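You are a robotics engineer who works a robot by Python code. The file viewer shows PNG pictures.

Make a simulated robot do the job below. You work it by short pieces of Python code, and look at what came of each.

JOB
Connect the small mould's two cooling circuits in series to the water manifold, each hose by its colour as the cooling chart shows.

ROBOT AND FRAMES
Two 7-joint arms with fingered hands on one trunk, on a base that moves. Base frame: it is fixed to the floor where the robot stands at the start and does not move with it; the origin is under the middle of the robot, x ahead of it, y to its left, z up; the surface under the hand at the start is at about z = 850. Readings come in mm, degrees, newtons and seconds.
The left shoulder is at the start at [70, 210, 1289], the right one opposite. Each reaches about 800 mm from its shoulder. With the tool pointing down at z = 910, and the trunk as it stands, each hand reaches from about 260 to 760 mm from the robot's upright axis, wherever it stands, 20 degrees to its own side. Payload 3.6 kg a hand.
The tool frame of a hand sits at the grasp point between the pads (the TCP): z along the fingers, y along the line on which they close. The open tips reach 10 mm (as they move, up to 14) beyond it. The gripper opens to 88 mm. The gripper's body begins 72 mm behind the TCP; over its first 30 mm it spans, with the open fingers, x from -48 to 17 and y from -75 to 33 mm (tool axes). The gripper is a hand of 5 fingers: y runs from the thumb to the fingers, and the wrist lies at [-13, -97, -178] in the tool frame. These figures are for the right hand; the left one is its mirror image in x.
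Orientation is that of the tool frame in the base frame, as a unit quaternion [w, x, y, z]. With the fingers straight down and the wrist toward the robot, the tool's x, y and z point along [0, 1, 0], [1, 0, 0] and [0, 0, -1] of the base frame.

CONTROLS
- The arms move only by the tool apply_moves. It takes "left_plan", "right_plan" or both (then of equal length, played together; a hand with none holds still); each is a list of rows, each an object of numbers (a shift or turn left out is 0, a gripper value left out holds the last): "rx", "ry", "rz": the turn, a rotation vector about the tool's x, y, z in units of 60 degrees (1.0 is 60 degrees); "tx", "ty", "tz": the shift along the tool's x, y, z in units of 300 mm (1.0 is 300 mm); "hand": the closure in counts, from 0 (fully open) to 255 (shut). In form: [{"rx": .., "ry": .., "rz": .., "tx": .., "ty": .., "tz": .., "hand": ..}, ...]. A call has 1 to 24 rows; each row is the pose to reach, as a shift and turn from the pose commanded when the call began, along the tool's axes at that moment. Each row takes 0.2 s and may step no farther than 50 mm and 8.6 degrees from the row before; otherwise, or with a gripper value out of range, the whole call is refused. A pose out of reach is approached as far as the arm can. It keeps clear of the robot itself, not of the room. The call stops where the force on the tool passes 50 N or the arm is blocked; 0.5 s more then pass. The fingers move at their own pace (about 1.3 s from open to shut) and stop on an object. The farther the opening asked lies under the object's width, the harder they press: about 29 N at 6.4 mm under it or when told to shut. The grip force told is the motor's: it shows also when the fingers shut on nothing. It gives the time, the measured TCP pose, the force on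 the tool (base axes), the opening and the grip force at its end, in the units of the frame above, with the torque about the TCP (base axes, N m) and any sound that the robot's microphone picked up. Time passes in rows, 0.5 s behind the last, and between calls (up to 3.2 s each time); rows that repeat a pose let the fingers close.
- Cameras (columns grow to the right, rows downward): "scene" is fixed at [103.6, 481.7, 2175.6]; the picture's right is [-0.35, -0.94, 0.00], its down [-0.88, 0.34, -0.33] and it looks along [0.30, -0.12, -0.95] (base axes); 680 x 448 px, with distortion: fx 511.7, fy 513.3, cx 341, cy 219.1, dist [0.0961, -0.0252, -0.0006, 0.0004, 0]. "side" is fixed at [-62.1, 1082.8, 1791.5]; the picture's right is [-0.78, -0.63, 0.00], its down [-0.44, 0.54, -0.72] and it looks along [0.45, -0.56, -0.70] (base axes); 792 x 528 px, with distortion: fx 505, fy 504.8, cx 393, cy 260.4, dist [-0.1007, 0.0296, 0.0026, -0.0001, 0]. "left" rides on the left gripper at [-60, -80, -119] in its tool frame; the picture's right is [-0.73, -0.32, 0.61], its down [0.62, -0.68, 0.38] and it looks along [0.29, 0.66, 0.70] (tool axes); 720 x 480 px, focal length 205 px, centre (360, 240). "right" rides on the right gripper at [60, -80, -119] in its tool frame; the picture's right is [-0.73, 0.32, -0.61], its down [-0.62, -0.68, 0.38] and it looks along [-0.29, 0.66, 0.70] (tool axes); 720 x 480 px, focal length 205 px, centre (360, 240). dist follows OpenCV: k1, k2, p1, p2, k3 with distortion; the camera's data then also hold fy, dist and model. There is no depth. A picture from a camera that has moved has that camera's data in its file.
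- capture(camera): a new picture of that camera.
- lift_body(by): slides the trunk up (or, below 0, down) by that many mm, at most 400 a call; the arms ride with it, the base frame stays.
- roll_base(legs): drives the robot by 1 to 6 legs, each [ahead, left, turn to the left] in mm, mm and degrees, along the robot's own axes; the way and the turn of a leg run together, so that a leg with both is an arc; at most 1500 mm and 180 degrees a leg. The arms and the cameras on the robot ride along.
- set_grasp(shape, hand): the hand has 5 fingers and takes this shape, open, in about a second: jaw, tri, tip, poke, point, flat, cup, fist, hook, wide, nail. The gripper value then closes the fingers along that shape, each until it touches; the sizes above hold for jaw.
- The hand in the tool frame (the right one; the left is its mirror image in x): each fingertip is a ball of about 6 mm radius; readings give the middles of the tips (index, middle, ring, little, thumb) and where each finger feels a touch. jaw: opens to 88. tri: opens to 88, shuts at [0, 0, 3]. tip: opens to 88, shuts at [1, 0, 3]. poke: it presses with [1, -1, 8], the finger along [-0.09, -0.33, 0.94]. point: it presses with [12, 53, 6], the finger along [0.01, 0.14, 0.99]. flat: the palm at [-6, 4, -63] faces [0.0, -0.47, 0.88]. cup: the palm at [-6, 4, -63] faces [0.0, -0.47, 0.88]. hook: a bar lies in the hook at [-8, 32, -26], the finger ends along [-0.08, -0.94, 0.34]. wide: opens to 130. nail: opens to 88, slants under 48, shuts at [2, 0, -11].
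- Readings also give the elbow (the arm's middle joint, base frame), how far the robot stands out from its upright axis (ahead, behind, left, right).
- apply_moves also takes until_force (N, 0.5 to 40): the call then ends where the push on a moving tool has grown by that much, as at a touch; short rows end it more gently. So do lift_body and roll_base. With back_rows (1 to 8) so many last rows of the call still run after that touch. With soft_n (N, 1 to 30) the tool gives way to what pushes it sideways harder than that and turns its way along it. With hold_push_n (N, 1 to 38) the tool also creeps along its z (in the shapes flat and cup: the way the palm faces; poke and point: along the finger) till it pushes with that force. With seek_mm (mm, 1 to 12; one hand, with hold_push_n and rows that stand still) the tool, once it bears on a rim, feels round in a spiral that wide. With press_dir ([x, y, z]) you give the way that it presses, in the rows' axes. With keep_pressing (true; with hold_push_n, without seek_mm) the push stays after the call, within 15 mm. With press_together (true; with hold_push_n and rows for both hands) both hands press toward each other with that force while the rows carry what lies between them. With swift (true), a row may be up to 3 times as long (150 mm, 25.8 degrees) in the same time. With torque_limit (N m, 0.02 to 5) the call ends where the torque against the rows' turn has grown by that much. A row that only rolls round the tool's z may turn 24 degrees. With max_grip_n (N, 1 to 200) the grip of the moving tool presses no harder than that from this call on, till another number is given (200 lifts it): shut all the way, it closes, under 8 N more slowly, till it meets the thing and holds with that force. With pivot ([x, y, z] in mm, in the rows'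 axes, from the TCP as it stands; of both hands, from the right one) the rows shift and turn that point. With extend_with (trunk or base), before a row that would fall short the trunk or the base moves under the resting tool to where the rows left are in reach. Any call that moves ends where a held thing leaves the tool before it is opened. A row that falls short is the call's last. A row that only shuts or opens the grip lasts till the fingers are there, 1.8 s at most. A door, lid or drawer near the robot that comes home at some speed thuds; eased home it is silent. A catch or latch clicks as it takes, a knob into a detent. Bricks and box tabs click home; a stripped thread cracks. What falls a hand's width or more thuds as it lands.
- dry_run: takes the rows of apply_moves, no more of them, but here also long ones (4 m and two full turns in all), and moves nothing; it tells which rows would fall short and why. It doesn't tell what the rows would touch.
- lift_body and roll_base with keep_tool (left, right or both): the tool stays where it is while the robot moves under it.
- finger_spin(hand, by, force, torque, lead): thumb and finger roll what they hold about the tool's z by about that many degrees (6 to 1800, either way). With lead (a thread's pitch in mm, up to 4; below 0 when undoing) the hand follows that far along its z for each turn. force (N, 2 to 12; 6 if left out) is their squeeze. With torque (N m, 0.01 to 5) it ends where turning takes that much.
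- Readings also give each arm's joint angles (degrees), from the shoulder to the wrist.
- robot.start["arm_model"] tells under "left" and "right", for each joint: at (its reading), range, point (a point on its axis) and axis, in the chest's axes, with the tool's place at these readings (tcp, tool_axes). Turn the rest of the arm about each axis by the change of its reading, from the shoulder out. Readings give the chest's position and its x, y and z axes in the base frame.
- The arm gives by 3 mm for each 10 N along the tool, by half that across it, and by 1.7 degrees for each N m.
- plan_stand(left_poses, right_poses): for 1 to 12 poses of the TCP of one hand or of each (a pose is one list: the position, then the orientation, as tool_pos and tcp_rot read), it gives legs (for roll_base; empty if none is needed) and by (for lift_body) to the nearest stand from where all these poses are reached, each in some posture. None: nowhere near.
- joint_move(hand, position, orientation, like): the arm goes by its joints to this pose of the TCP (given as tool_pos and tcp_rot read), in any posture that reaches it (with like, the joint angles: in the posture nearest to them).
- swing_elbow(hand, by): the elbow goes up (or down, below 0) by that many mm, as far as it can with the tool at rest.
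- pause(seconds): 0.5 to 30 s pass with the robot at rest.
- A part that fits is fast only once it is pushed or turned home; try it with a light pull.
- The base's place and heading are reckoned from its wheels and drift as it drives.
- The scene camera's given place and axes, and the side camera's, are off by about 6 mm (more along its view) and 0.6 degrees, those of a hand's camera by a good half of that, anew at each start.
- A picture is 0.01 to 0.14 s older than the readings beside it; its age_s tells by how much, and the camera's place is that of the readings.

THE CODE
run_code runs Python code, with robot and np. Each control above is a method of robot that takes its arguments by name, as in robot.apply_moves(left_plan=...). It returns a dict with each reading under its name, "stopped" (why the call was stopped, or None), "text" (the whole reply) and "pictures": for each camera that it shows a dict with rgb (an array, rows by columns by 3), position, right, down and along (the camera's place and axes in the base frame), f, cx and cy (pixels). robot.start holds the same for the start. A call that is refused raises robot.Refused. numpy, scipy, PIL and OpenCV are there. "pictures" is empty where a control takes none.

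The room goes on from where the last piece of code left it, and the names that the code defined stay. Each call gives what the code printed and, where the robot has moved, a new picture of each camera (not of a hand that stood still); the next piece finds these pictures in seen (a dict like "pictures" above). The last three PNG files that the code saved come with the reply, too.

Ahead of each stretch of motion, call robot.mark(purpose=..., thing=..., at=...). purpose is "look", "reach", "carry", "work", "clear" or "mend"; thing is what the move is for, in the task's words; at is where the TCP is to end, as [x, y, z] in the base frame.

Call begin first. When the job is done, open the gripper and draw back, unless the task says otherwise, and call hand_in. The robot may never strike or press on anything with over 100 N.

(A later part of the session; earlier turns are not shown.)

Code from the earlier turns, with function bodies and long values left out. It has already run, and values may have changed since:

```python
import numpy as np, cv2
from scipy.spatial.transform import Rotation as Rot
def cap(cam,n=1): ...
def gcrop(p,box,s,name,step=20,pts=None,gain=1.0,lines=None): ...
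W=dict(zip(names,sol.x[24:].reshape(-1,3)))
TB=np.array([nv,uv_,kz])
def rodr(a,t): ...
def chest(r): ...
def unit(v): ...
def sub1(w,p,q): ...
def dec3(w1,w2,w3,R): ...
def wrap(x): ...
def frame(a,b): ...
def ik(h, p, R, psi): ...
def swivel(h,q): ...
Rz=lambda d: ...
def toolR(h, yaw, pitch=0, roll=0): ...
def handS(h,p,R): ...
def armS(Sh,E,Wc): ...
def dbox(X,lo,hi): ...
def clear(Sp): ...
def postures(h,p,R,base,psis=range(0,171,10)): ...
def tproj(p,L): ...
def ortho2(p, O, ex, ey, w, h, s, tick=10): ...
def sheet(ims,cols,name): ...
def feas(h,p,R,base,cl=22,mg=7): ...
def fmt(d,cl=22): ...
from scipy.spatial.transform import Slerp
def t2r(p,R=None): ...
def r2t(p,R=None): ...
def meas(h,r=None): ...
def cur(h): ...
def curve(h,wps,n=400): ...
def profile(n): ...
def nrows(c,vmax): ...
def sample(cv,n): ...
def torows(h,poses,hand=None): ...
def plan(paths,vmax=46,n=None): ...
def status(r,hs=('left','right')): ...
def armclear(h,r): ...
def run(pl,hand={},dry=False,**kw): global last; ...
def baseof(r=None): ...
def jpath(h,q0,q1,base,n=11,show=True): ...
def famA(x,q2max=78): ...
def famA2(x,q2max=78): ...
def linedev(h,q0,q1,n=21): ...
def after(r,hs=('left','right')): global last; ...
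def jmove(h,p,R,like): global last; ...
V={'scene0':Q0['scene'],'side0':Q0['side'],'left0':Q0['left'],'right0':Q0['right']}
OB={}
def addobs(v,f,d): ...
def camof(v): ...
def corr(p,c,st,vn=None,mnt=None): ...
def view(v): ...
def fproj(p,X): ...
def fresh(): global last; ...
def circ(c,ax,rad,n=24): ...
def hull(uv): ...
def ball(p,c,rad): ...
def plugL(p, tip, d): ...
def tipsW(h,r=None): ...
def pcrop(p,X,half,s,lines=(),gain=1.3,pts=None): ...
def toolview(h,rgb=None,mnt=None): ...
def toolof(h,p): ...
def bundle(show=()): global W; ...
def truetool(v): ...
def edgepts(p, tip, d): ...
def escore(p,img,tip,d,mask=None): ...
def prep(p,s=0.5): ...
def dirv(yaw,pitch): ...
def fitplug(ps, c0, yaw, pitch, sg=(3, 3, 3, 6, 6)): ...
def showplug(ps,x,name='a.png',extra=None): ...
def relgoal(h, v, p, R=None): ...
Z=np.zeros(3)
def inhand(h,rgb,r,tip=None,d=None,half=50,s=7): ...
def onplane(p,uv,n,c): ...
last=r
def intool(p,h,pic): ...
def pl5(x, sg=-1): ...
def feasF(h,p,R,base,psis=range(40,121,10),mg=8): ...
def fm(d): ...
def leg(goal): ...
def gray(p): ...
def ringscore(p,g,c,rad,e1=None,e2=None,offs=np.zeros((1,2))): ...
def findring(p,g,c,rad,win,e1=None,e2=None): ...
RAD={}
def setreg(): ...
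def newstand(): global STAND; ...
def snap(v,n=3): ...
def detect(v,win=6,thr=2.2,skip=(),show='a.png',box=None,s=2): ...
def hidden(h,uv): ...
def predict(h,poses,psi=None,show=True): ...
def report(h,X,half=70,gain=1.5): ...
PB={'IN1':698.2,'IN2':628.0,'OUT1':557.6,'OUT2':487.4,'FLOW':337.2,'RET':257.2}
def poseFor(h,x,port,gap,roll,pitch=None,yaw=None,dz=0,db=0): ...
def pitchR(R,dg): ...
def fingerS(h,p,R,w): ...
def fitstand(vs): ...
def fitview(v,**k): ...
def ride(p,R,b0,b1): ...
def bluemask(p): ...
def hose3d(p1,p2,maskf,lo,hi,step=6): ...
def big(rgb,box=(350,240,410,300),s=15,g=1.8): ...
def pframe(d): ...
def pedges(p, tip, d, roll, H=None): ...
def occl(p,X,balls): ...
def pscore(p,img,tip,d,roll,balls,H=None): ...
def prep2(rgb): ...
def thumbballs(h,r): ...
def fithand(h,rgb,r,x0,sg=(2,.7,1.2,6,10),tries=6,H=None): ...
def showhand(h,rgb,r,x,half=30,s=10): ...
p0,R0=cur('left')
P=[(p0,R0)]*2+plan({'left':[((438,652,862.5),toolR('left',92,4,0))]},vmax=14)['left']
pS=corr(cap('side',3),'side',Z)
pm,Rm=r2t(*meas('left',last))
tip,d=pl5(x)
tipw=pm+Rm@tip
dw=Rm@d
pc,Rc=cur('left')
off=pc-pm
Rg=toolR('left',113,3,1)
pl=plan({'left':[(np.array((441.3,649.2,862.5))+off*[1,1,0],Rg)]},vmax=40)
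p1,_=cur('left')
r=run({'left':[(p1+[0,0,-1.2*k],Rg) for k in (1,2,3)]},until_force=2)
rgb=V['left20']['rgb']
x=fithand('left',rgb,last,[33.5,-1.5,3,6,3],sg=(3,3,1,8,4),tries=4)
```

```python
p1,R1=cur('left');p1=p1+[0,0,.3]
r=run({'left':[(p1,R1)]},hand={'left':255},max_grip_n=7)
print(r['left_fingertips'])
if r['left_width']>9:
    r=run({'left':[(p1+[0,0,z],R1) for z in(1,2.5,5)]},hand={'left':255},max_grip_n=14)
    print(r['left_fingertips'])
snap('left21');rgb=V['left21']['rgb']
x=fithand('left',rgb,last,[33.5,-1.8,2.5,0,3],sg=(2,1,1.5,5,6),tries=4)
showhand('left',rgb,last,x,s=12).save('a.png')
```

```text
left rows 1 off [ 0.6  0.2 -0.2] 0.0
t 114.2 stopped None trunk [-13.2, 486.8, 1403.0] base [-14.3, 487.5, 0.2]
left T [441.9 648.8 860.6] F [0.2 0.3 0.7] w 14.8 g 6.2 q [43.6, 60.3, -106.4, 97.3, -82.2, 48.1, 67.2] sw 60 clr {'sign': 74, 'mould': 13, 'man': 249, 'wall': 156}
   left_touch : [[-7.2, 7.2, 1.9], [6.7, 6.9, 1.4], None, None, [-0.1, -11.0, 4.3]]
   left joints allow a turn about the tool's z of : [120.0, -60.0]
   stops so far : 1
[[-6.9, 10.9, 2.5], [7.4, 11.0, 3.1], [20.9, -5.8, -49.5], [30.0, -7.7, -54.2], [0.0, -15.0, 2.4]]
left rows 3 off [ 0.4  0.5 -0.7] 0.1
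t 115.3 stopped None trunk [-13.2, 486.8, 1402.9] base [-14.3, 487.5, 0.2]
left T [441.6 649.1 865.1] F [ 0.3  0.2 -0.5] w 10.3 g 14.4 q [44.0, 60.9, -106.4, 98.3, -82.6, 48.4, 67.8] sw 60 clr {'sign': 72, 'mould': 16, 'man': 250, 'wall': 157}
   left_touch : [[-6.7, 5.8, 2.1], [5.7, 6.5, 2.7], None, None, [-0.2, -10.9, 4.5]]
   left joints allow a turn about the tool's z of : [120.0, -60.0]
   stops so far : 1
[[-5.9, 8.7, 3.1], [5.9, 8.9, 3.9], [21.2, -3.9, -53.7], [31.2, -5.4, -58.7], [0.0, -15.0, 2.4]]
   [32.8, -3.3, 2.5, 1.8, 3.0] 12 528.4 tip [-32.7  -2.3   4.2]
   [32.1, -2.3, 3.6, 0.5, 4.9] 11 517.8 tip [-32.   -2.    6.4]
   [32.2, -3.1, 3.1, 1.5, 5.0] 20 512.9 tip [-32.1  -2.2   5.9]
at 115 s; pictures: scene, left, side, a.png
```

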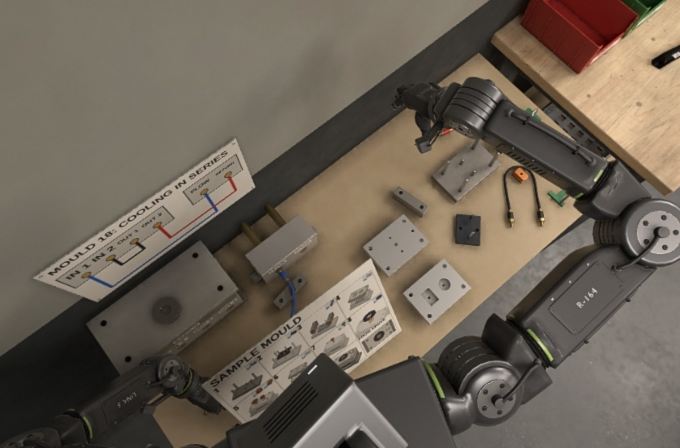

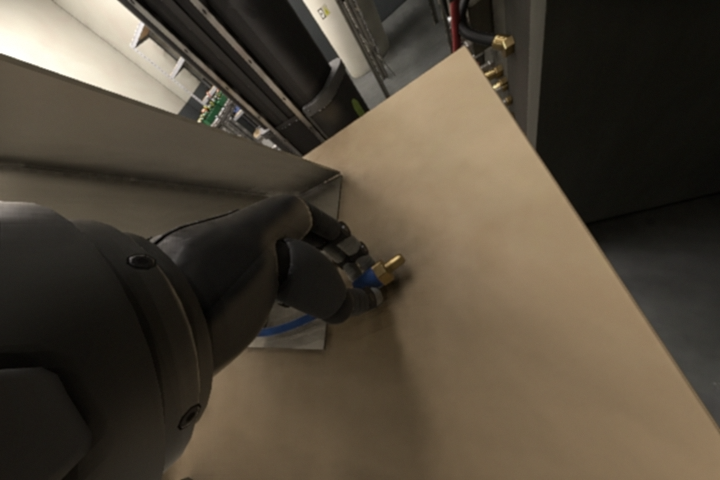

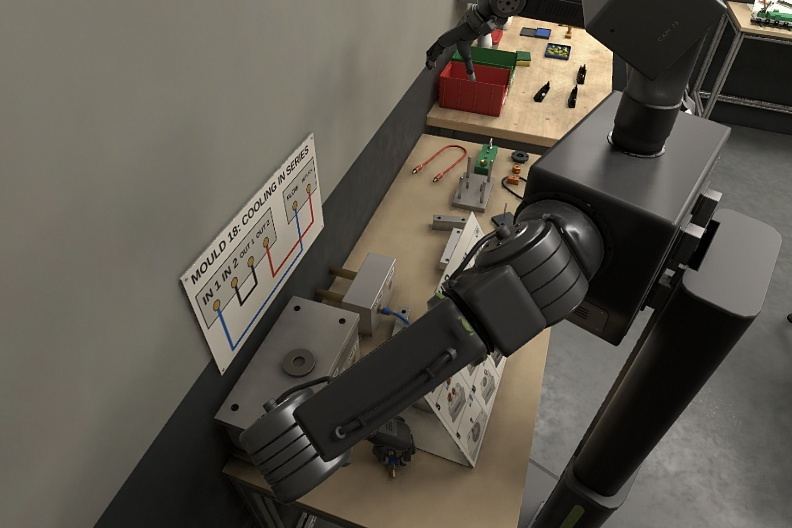

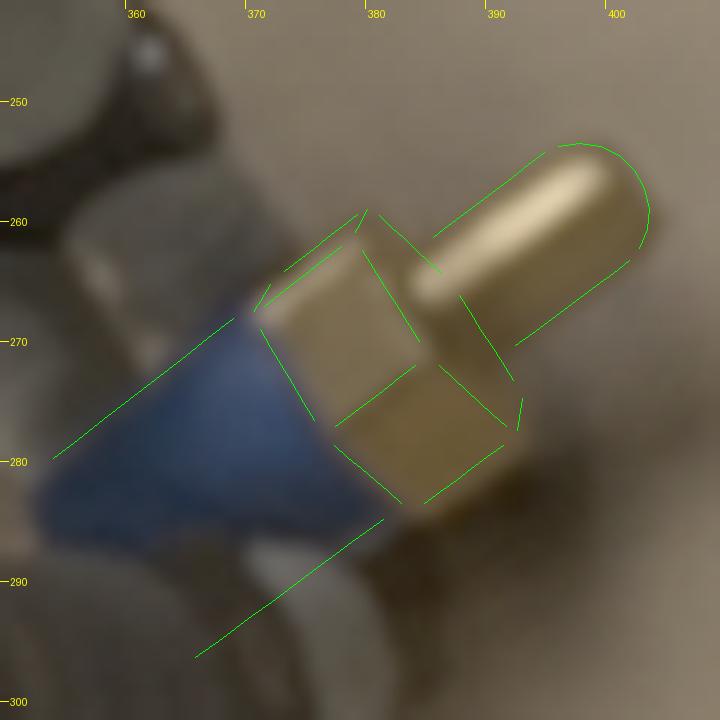

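```python
for k in W: print(k,(TB@W[k]).round(1).tolist(),list(OB.get(k,{}).keys()))
print(RAD)
sheet([gcrop(V['left15'],(330,10,560,190),4,None,gain=1.6),gcrop(V['left16'],(270,10,500,190),4,None,gain=1.6)],2,'a.png')
```

```text
hole_bl [710.8, 712.4, 1004.7] ['scene0', 'side0', 'left0', 'left5', 'left13', 'left14', 'left15']
hole_fl [610.8, 712.5, 1004.6] ['scene0', 'side0', 'left5', 'left13', 'left14', 'left15', 'left16']
hole_br [710.6, 472.4, 1004.4] ['scene0', 'side0', 'left0', 'left5', 'left12', 'left13', 'right8', 'left14']
hole_fr [610.3, 472.2, 1004.6] ['scene0', 'side0', 'left0', 'left5', 'left6', 'left8', 'left12']
p1 [584.5, 698.6, 900.5] ['scene0', 'side0']
p2 [583.5, 629.1, 904.0] ['scene0', 'side0']
p3 [584.3, 557.7, 901.9] ['scene0', 'side0', 'left0']
p4 [584.7, 487.4, 902.0] ['scene0', 'side0', 'left0']
m1 [585.1, 337.1, 901.7] ['scene0', 'side0', 'left0', 'left1']
m2 [585.2, 257.5, 900.9] ['scene0', 'side0', 'left0', 'left1']
mtop_fl [586.0, 742.7, 996.0] ['side0']
mtop_bl [734.2, 741.8, 1002.2] ['scene0', 'side0']
mtop_br [734.3, 442.0, 1001.8] ['scene0', 'side0', 'left0']
man_fl [585.8, 381.9, 950.2] ['scene0', 'side0', 'left0', 'left6', 'left5', 'left7']
man_fr [585.4, 212.2, 949.5] ['scene0', 'side0', 'left0', 'left1', 'left6', 'left5']
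man_bl [654.3, 381.8, 949.9] ['scene0', 'side0', 'left6', 'left5', 'left7']
man_br [654.6, 213.1, 945.6] ['scene0', 'side0', 'left0', 'left5']
bar1 [522.4, 380.7, 886.1] ['scene0', 'side0', 'left0', 'left1', 'left4', 'left12', 'left14']
bar2 [531.8, 313.3, 886.2] ['scene0', 'side0', 'left0', 'left1', 'left4', 'left6', 'left7', 'left8', 'left9', 'right8', 'left14']
sign_tl [443.5, 603.0, 1116.1] ['scene0', 'side0']
chart_tl [742.0, 687.0, 1290.4] ['scene0', 'side0']
chart_tr [742.0, 265.4, 1288.4] ['scene0', 'side0']
chart_bl [739.5, 686.3, 1052.1] ['scene0', 'side0', 'left0']
chart_br [740.5, 267.3, 1049.0] ['scene0', 'side0']
ha [478.3, 3.9, 894.3] ['scene0', 'side0', 'left0', 'right0', 'left1', 'left4', 'right4', 'right5', 'left12', 'right7', 'left13', 'right8']
hb [444.2, 3.9, 894.0] ['scene0', 'left0', 'right0', 'left1', 'right1', 'right4', 'right5', 'left12', 'right7', 'left13', 'right8']
hc [410.1, 3.9, 894.2] ['scene0', 'left0', 'left1', 'right1', 'right4', 'right5', 'left12', 'right7', 'right8']
hd [467.8, 61.8, 894.3] ['scene0', 'left0', 'left1', 'right1', 'left4', 'right4', 'left5', 'right5', 'left12', 'right7', 'left13', 'right8', 'left14']
he [444.2, 61.8, 894.4] ['scene0', 'left0', 'left1', 'left5', 'left12', 'right7', 'left13', 'right8']
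hf [420.8, 61.9, 894.5] ['scene0', 'left0', 'left1', 'left5', 'left12', 'right7', 'left13', 'right8']
hg [411.4, 120.3, 896.1] ['scene0', 'left0', 'left5', 'right7', 'left13', 'right8', 'left14']
hh [478.3, 120.0, 894.0] ['scene0', 'side0', 'left0', 'left1', 'left4', 'left5', 'right7', 'left13', 'right8', 'left14']
c1 [323.2, 2.9, 889.5] ['scene0', 'side0', 'left12', 'right7', 'right8']
c2 [255.3, 4.3, 890.9] ['scene0', 'side0', 'left12']
c3 [324.8, 119.7, 887.7] ['scene0', 'side0', 'left0', 'left12', 'left13', 'right8']
c4 [255.3, 120.4, 891.0] ['scene0', 'side0']
sign_tr [424.9, 182.8, 1113.7] ['scene0', 'side0']
sign_br [273.4, 193.4, 859.3] ['scene0', 'side0']
sign_bl [292.3, 610.6, 856.0] ['scene0', 'side0']
b21 [546.0, -46.7, 886.4] ['side0', 'left0', 'right0', 'scene0', 'left1', 'right1', 'left2', 'left4', 'right4', 'left5', 'right5', 'left9', 'left10', 'right6', 'left12', 'right7', 'left13', 'right8']
b22 [479.6, -61.8, 887.0] ['side0', 'left0', 'right0', 'scene0', 'left1', 'right1', 'left4', 'right4', 'right5', 'right6', 'left12', 'right7', 'left13', 'right8']
k1 [372.5, -108.6, 863.2] ['side0', 'right0', 'scene0', 'left1', 'right1', 'right4', 'right5', 'right6', 'left12', 'right7', 'right8']
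pin1 [516.7, -181.9, 942.4] []
pin2 [448.8, -182.5, 942.7] []
pin3 [518.0, -296.7, 944.0] []
sp1 [505.4, -239.0, 893.0] []
sp2 [461.6, -240.6, 891.6] []
tab_br [742.4, -542.2, 849.8] ['left0', 'right0', 'scene0', 'side0', 'left1', 'right1']
rA_t [694.5, -274.3, 857.6] ['left0', 'right0', 'scene0', 'side0', 'left1', 'right1', 'left2']
rA_f [678.9, -317.9, 862.0] ['left0', 'right0', 'scene0', 'left1', 'right1']
rB_t [618.9, -252.4, 855.8] ['left0', 'right0', 'scene0', 'side0', 'left1', 'right1', 'left2']
rB_f [602.3, -295.1, 861.5] ['left0', 'right0', 'scene0', 'left1', 'right1']
bA_t [709.8, -91.3, 857.1] ['left0', 'right0', 'scene0', 'left1', 'right1', 'left2']
bA_f [707.6, -44.4, 860.9] ['left0', 'right0', 'left1', 'right1']
bB_t [629.1, -90.9, 856.9] ['left0', 'right0', 'scene0', 'left1', 'right1', 'left2']
bB_f [626.9, -44.1, 862.2] ['left0', 'right0', 'left1', 'right1']
bA_s [706.3, -59.5, 864.0] ['left0', 'right0', 'scene0', 'side0', 'left1', 'right1']
bB_s [626.8, -59.1, 863.1] ['left0', 'right0', 'side0', 'left1', 'right1', 'left2']
rA_s [683.7, -304.4, 860.6] ['left0', 'right0', 'scene0', 'side0', 'left1', 'right1']
rB_s [606.4, -281.6, 861.8] ['left0', 'right0', 'scene0', 'side0', 'left1', 'right1']
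k2 [341.2, -139.3, 862.0] ['right0', 'scene0', 'right1', 'right4', 'right5', 'right6', 'left12', 'right7', 'right8']
pin4 [450.0, -298.0, 944.1] []
or1 [378.4, -342.4, 871.4] ['right0', 'scene0', 'side0', 'right1']
or2 [378.5, -405.3, 875.5] ['right0', 'scene0', 'side0', 'right1']
g1 [480.6, -408.5, 891.4] []
g2 [482.6, -448.4, 883.1] []
kA_t [287.1, -218.8, 859.4] ['right0', 'scene0', 'side0', 'right1']
kA_f [323.4, -246.8, 860.8] ['right0', 'scene0', 'right1']
kA_s [312.8, -237.4, 861.6] ['right0', 'scene0', 'side0', 'right1']
kB_t [238.1, -281.2, 860.3] ['right0', 'scene0', 'side0', 'right1']
kB_f [273.8, -309.3, 861.7] ['right0', 'scene0', 'right1']
kB_s [263.3, -300.3, 861.4] ['right0', 'scene0', 'side0', 'right1']
{'ha': 5.1, 'hb': 3.9, 'hc': 5.1, 'hd': 2.6, 'he': 3.9, 'hf': 2.6, 'hg': 5.1, 'hh': 5.1, 'b21': 5.1, 'b22': 5.1, 'bar1': 5.1, 'bar2': 5.1, 'c1': 5.1, 'c2': 5.1, 'c3': 5.1, 'c4': 5.1, 'k1': 4.5, 'k2': 4.5, 'hole_bl': 6.75, 'hole_fl': 6.75, 'hole_br': 6.75, 'hole_fr': 6.75}
at 115 s; pictures: a.png
```

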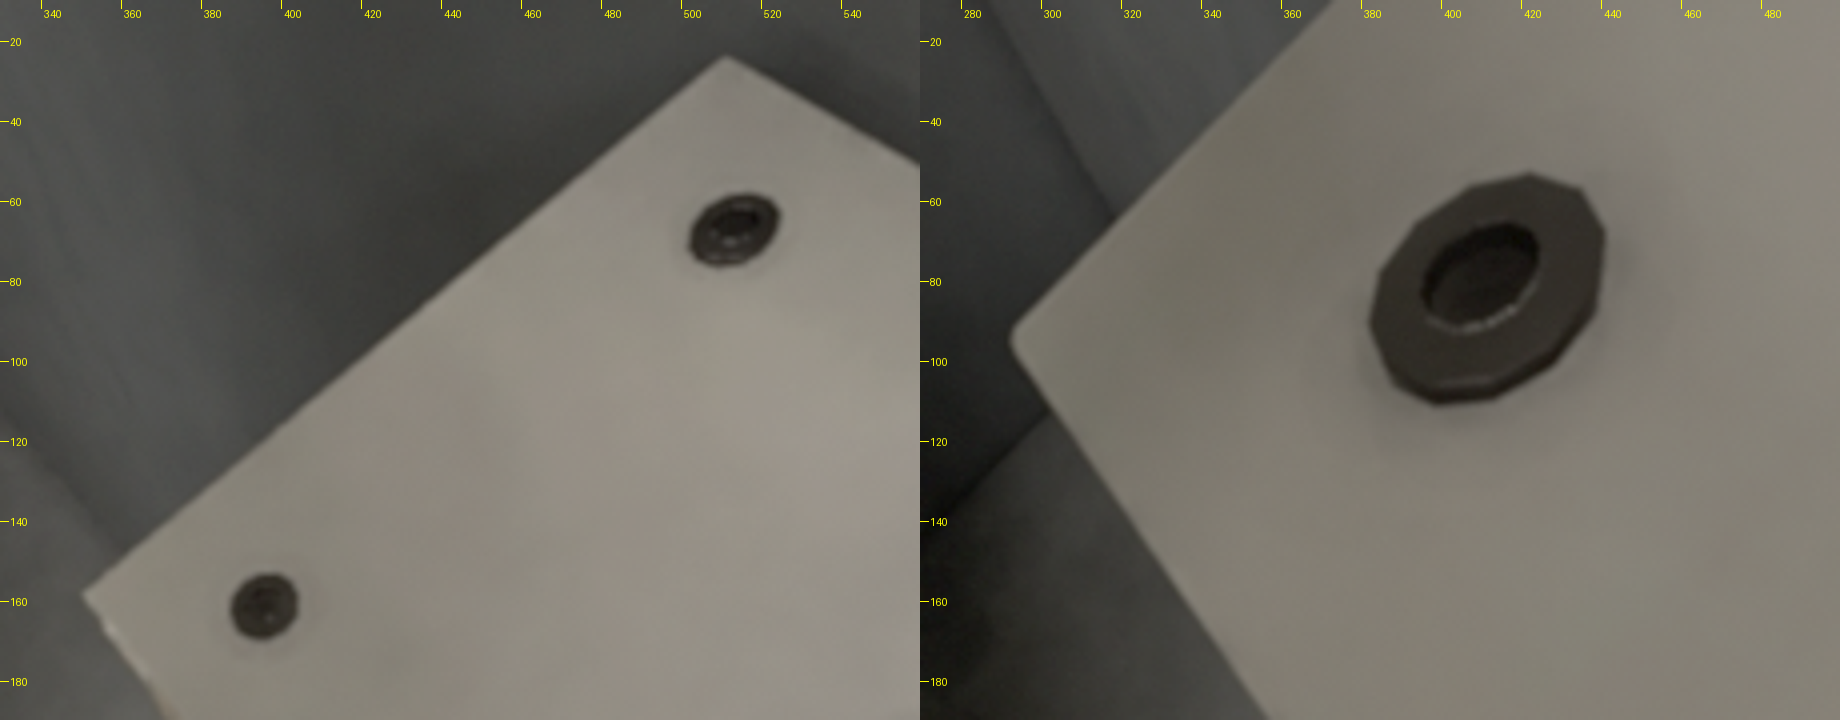

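```python
PB.update(IN1=697.5,IN2=627.5,OUT1=557.5,OUT2=487.4)
for k in('hole_bl','hole_fl','hole_br','hole_fr'): RAD[k]=7.0
detect('left16',win=9,show=None);fitview('left16')
xh=[32.8,-3.1,2.7,2,3]
pA,RA=poseFor('left',xh,'IN1',7,14)
print(pA)
wps=[((441,655,882),toolR('left',95,2,5)),((457,676,898),toolR('left',58,0,10)),((503,694,904),toolR('left',22,1,16)),(pA+[1.2,1,0.3],RA)]
pl=plan({'left':wps},vmax=46)
ok=[round(min(clear(handS('left',p,R)).values())) for p,R in pl['left']];print(ok,predict('left',pl['left'],show=False))
if min(ok)>12:
    robot.mark(purpose='carry',thing='blue hose plug to IN 1',at=[float(v) for v in t2r(pA)])
    r=run(pl)
    print(r['left_fingertips'])
    snap('left22');rgb=V['left22']['rgb']
    x=fithand('left',rgb,last,xh,sg=(2,1,1.5,5,8),tries=4)
    snap('left23');rgb2=V['left23']['rgb']
    x2=fithand('left',rgb2,last,x,sg=(2,1,1.5,5,8),tries=4)
    sheet([showhand('left',rgb,last,x,s=12),showhand('left',rgb2,last,x2,s=12)],2,'a.png')
    detect('left23',win=9,show='b.png');fitview('left23')
```

```text
hole_fl [4.8 1.3] 4.2; 
left16 shift [-0.7  0.8  0.4] res 0.06 tool [542.8 700.1 902.8]
yaw -2.1 pitch 3.5 plug dir [1.0, -0.0, -0.0]
[545.4 701.2 902.3]
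[21, 29, 39, 46, 39, 33, 28, 23, 19, 19, 20, 23, 22, 21, 21, 20, 20] 18.584684252337482
left rows 17 off [-0.9  1.2  0.2] 0.47
t 119.2 stopped None trunk [-13.0, 486.7, 1403.1] base [-14.3, 487.5, 0.2]
left T [545.7 703.4 902.8] F [-0.7 -1.3 -0.1] w 10.0 g 13.8 q [63.2, 63.7, -124.9, 111.9, -138.0, 68.3, 2.7] sw 56 clr {'sign': 44, 'mould': 19, 'man': 268, 'wall': 126}
   left_touch : [[-6.9, 6.0, 2.2], [6.8, 4.9, 2.0], None, None, [-1.2, -10.3, 3.1]]
   left joints allow a turn about the tool's z of : [30.0, -290.0]
   stops so far : 1
[[-6.9, 10.3, 3.5], [6.9, 9.6, 2.2], [21.2, -3.9, -53.7], [31.2, -5.4, -58.7], [-1.3, -14.0, 3.3]]
   [31.1, -3.4, 3.5, 2.4, -0.6] 0 113.7 tip [-31.1  -2.1   3.2]
   [31.2, -3.7, 3.3, 2.8, -0.5] 49 111.3 tip [-31.1  -2.1   3.1]
   [31.0, -3.3, 3.7, 2.6, -0.4] 50 110.2 tip [-31.   -1.8   3.5]
   [31.2, -3.4, 3.7, 3.8, 0.4] 46 105.9 tip [-31.1  -1.3   3.9]
   [31.0, -3.8, 3.4, 2.2, 3.5] 43 103.8 tip [-30.9  -2.6   5.3]
   [31.5, -3.6, 3.4, 3.6, 0.6] 1 102.0 tip [-31.4  -1.6   3.7]
hole_fl [5.1 1.4] 3.7; 
left23 shift [-0.8  0.7  0.9] res 0.06 tool [546.4 702.8 904.3]
at 123 s; pictures: scene, left, side, a.png, b.png
```

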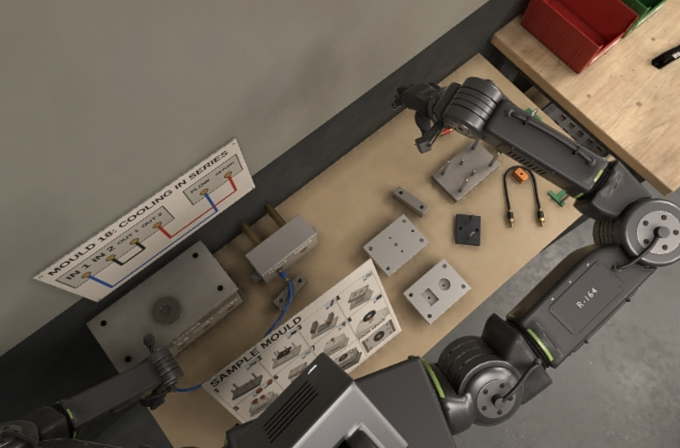

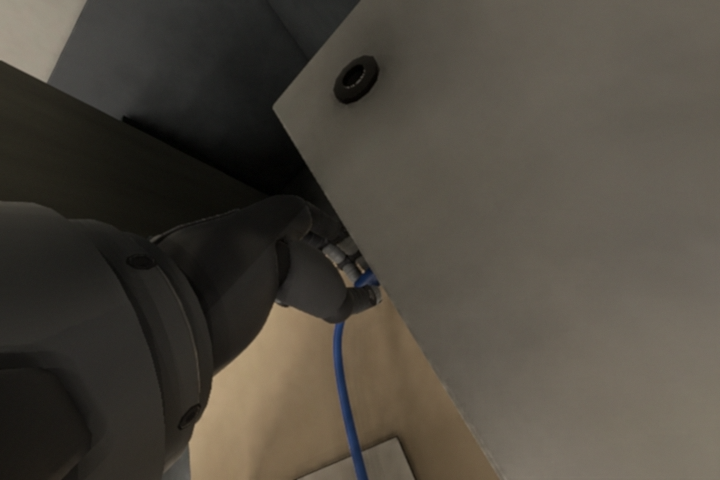

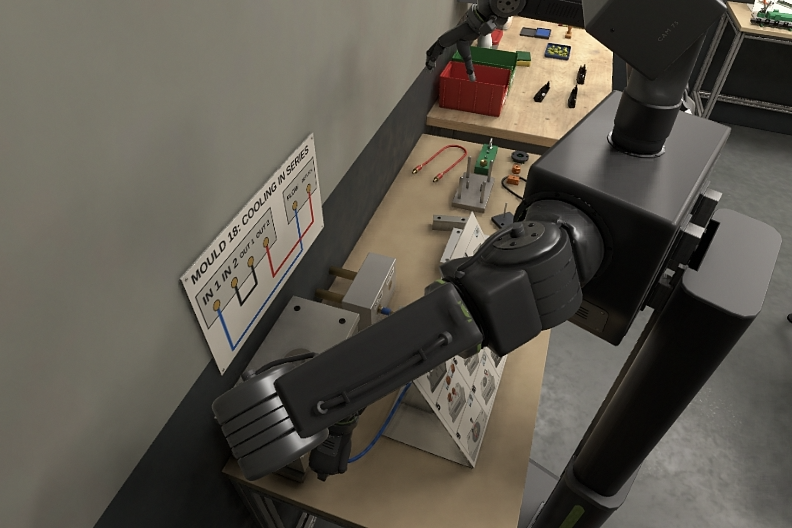

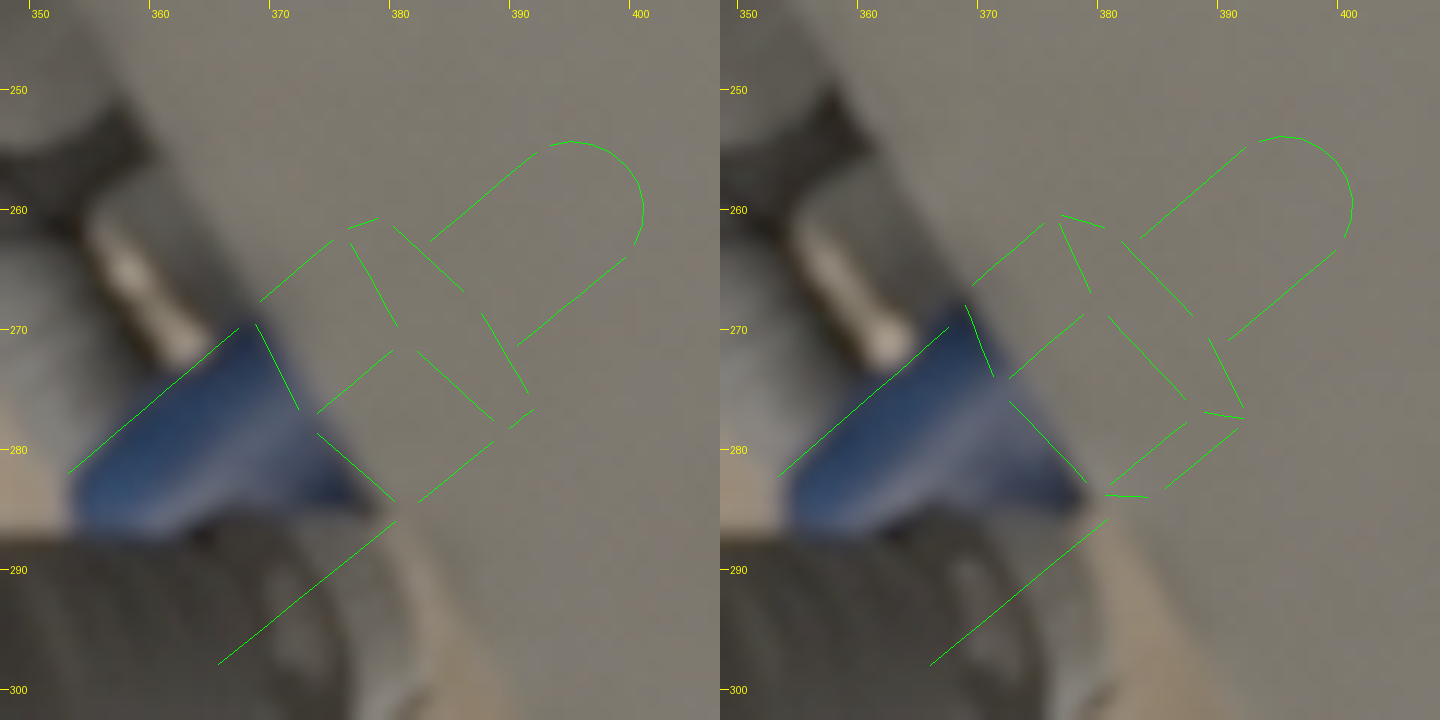

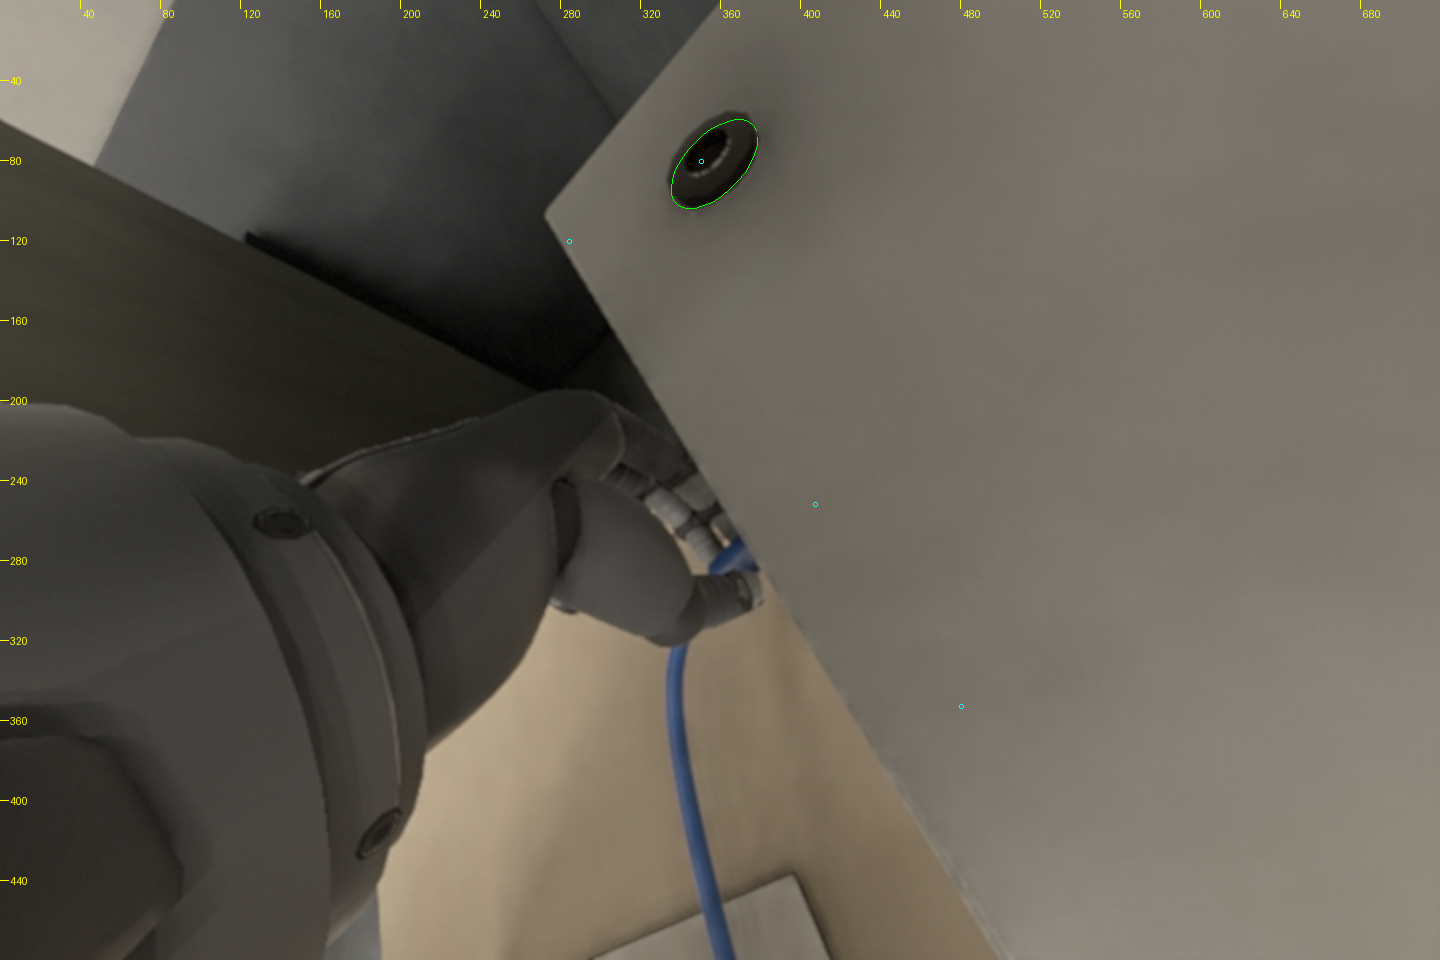

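```python
xh=[32.7,-2.7,3.2,3,0.5];tipT,dT=pl5(xh)
pt,Rt=truetool('left23');pt=pt-[0,0,.7];pc,Rc=cur('left');OFF=pc-pt;dR=Rt.T@Rc
print('tip now',pt+Rt@tipT,'off',OFF)
pB,RB=poseFor('left',xh,'IN1',3,14,pitch=2.5)
P=[(pc+(pB+OFF-pc)*.6,Slerp([0,1],Rot.from_matrix([Rc,RB@dR]))(.6).as_matrix()),(pB+OFF,RB@dR)]+[(pB+OFF+[k,0,0],RB@dR) for k in(2,4,6,8,10,12)]
robot.mark(purpose='work',thing='blue hose plug into IN 1',at=[float(v) for v in t2r(pB+[17,0,0])])
r=run({'left':P},until_force=2.5)
pm,Rm=r2t(*meas('left',r));print('tip by reading',pm+Rm@tipT,r['left_fingertips'])
snap('left24');detect('left24',win=9,show='b.png');fitview('left24');pt,Rt=truetool('left24');print('tip',pt+Rt@tipT)
```

```text
tip now [579.1 700.4 902.2] off [ 0.2 -0.7 -1. ]
yaw -3.4 pitch 2.5 plug dir [1.0, 0.0, 0.021]
left rows 8 off [-5.9 -0.6 -0.4] 0.28
t 125.6 stopped stopped in row 7 (left hand): the force on the tool changed by as much as was asked; the commanded pose now lies on the row's line, as far along as the tool got trunk [-11.7, 486.8, 1404.2] base [-14.3, 487.5, 0.2]
left T [555.8 699.7 900.8] F [ 0.4 -1.5 -0.8] w 10.4 g 13.3 q [63.6, 63.2, -124.4, 110.4, -137.1, 67.4, 0.0] sw 57 clr {'sign': 52, 'mould': 12, 'man': 264, 'wall': 116}
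   left_touch : [[-7.1, 6.3, 3.2], [6.4, 5.4, 2.0], None, None, [-0.3, -10.2, 2.7]]
   left joints allow a turn about the tool's z of : [30.0, -230.0]
   stops so far : 1
   stopped in row 7 (left hand) : the force on the tool changed by as much as was asked; the commanded pose now lies on the row's line, as far along as the tool got
tip by reading [588.5 696.3 899.2] [[-6.9, 10.3, 3.5], [6.9, 9.6, 2.2], [21.2, -3.9, -53.7], [31.2, -5.4, -58.7], [-0.1, -12.2, 2.3]]
hole_fl [-2.7  5.3] 3.6; 
left24 shift [1.5 0.1 0.3] res 0.06 tool [555.3 699.9 902.7]
tip [588.  696.6 901.2]
at 126 s; pictures: scene, left, side, b.png
```

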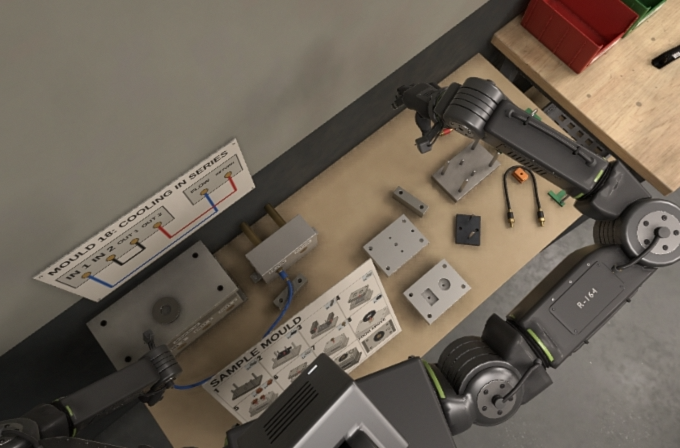

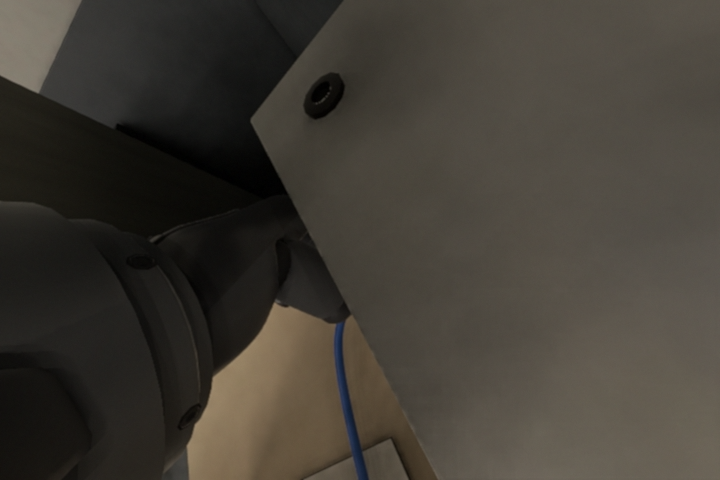

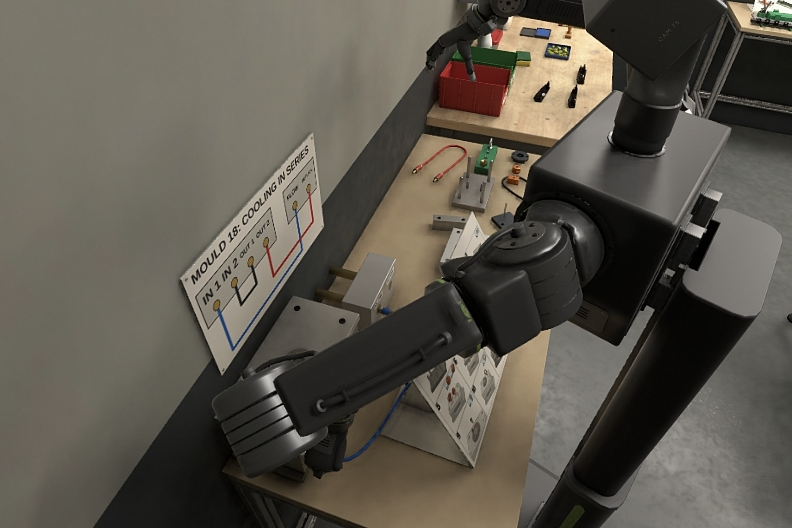

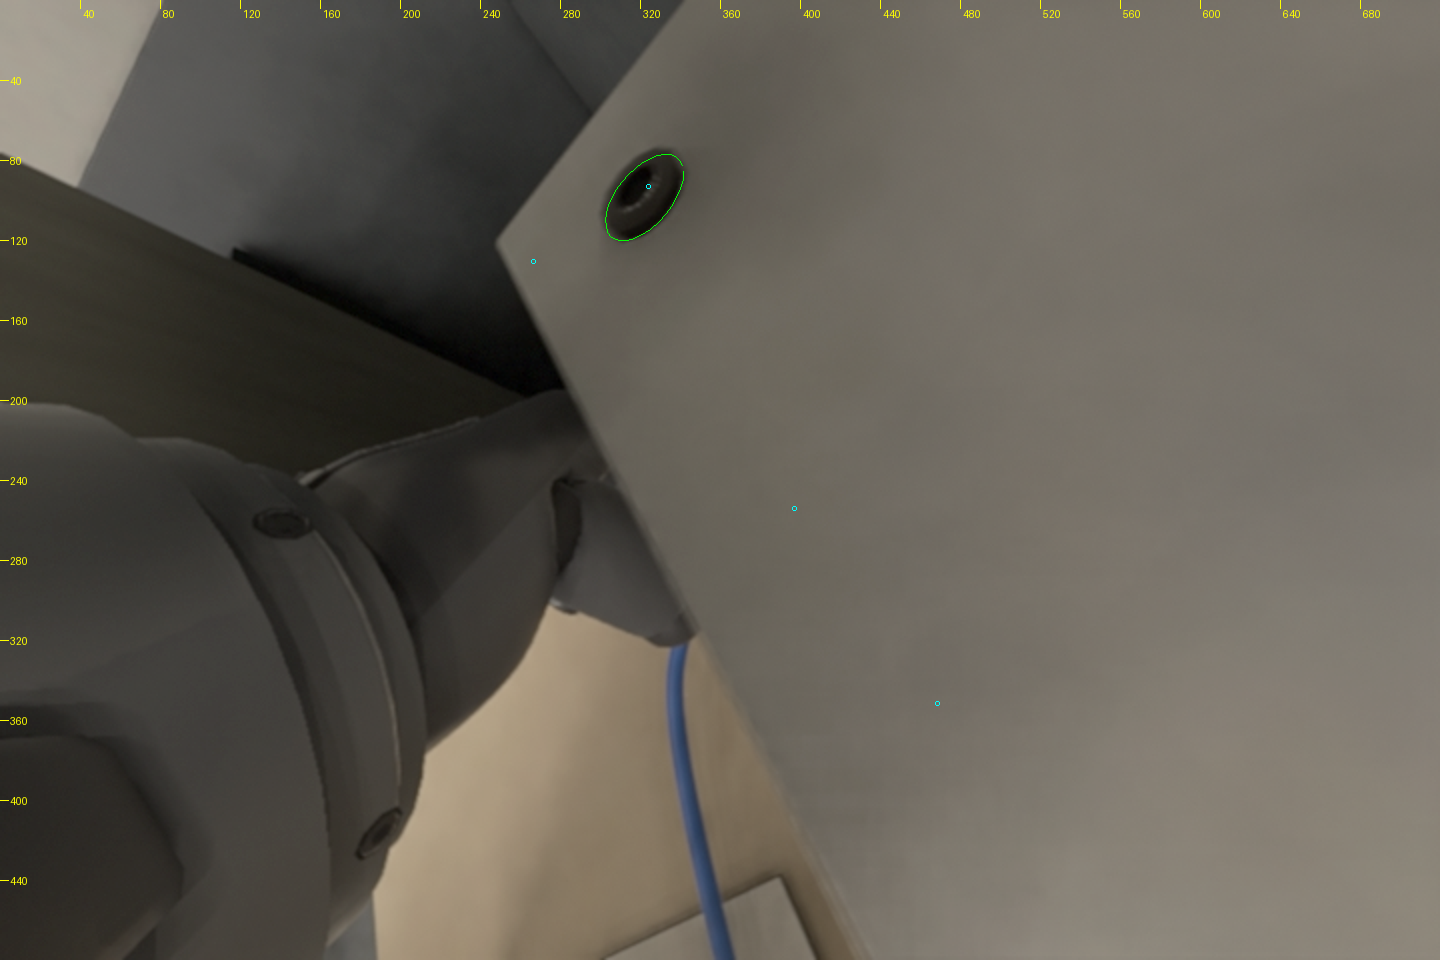

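```python
pc,Rc=cur('left')
P=[(pc+[k,0,0],Rc) for k in(2,4,6,8)]
r=run({'left':P},max_grip_n=15)
pm,Rm=r2t(*meas('left',r));print('tip by reading',pm+Rm@tipT,r['left_fingertips'],TB@np.array(r['left_contact_torque']) if 'left_contact_torque' in r else [k for k in r if 'torq' in k])
snap('left25');detect('left25',win=9,show=None);fitview('left25');pt,Rt=truetool('left25');print('tip',pt+Rt@tipT)
report('left',(560,690,900),half=40)
```

```text
left rows 4 off [-5.6  0.6  0. ] 0.26
t 128.1 stopped None trunk [-13.8, 486.7, 1403.8] base [-14.3, 487.5, 0.2]
left T [558.2 700.3 900.8] F [-6.  -0.3 -1.5] w 10.7 g 14.7 q [63.9, 63.0, -124.2, 109.5, -136.1, 67.1, -1.2] sw 57 clr {'sign': 55, 'mould': 10, 'man': 264, 'wall': 113}
   left_touch : [[-8.6, 6.1, 3.8], [7.0, 5.9, 3.6], None, None, [1.5, -10.1, 1.7]]
   left joints allow a turn about the tool's z of : [30.0, -230.0]
   stops so far : 1
tip by reading [590.8 697.  899.1] [[-7.0, 9.1, 2.8], [6.9, 9.6, 2.2], [21.2, -3.9, -53.7], [31.2, -5.4, -58.7], [0.9, -14.3, 2.1]] ['left_wrist_torque', 'right_wrist_torque']
hole_fl [6.2 2.3] 4.0; 
left25 shift [-0.9  0.7  1.3] res 0.06 tool [558.5 701.9 902.3]
tip [591.2 698.5 900.7]
at 128 s; pictures: scene, left, side, a.png
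```

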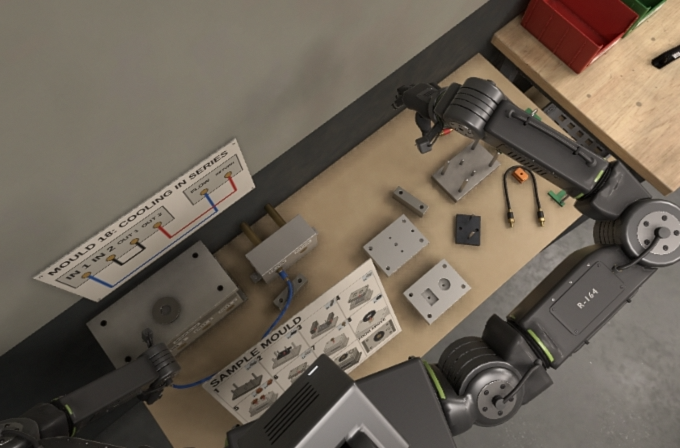

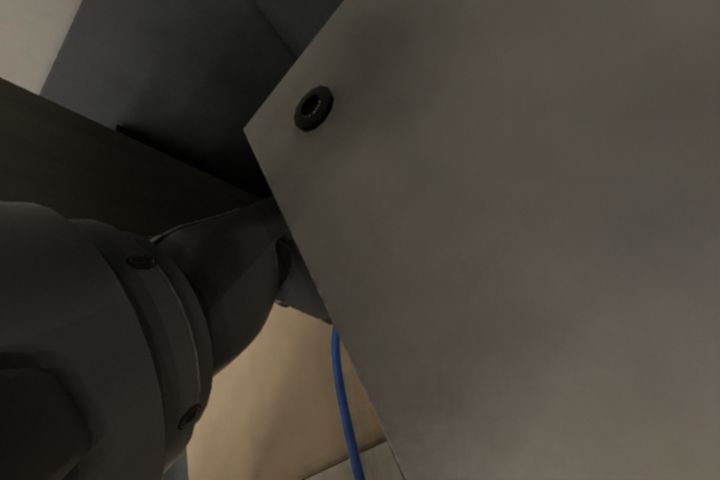

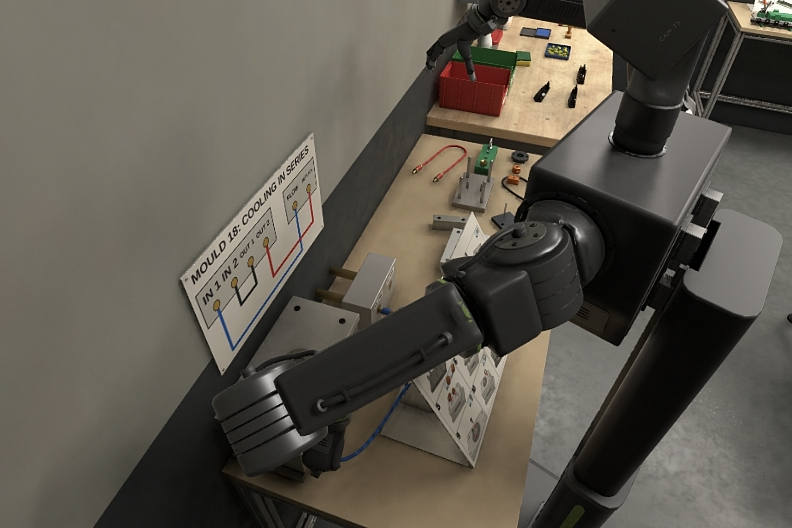

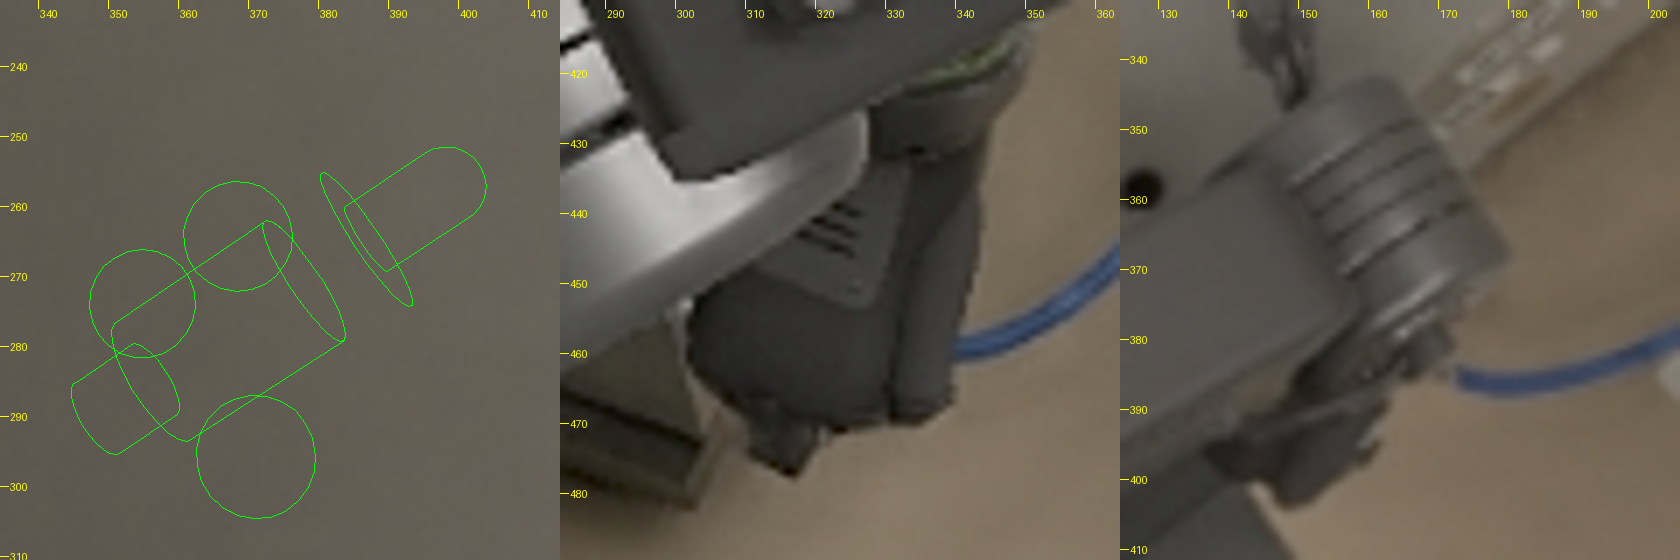

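```python
gp=np.array([0,-2.7,3.2])
def pushrows(h,adv,dp):
    pc,Rc=cur(h);g=pc+Rc@gp;out=[]
    for a_,d_ in zip(adv,dp):
        ax=Rc[:,1]*(1 if Rc[1,1]>0 else -1);R=rodr(ax,-np.radians(d_))@Rc;out.append((g+[a_,0,0]-R@gp,R))
    return out
r=run({'left':pushrows('left',(2,4.5,7,9.5,12),(1.5,3,4,5,5))},max_grip_n=21)
pm,Rm=r2t(*meas('left',r));print('tip by reading',pm+Rm@gp+[32.7,0,0],r['left_fingertips'])
print(r['text'][-600:])
```

```text
left rows 5 off [-8.1 -0.1  1. ] 0.97
t 129.7 stopped None trunk [-16.3, 485.5, 1402.6] base [-14.4, 487.5, 0.2]
left T [567.5 699.6 901.8] F [-14.7   0.    1.1] w 8.7 g 20.7 q [62.9, 63.0, -123.7, 109.5, -140.6, 67.3, 3.0] sw 57 clr {'sign': 51, 'mould': 5, 'man': 263, 'wall': 113}
   left_touch : [[-6.5, 6.1, 2.8], [11.5, 4.8, 2.9], None, None, [5.1, -10.1, 1.6]]
   left joints allow a turn about the tool's z of : [20.0, -300.0]
   stops so far : 1
tip by reading [600.4 696.2 899.4] [[-7.0, 9.1, 2.8], [11.1, 9.7, 3.0], [21.2, -3.9, -53.7], [31.2, -5.4, -58.7], [4.5, -13.9, 2.4]]
_width: 87.6
right_grip_force: 0.0
right_shape: jaw
right_fingertips: [[4.9, 48.5, 2.6], [-9.2, 49.1, 2.8], [-23.4, 49.5, -0.3], [-36.3, 47.8, -15.4], [-0.2, -50.7, 0.8]]
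right_joint angles: [123.0, 71.2, -109.2, 110.2, 87.2, -64.8, 28.4]
right_elbow: [164.5, -2.0, 1463.3]
left joints allow a turn about the tool's z of: [20.0, -300.0]
trunk travel left (down, up): [-940.0, 0.0]
robot x, y, heading: [-14.4, 487.5, 0.2]
stands out: [580.0, 267.0, 546.0, 563.0]
chest position: [-16.3, 485.5, 1402.6]
chest axes: [[1.0, 0.0002, 0.0005], [-0.0002, 1.0, 0.001], [-0.0005, -0.001, 1.0]]
stops so far: 1
at 130 s; pictures: scene, left, side
```

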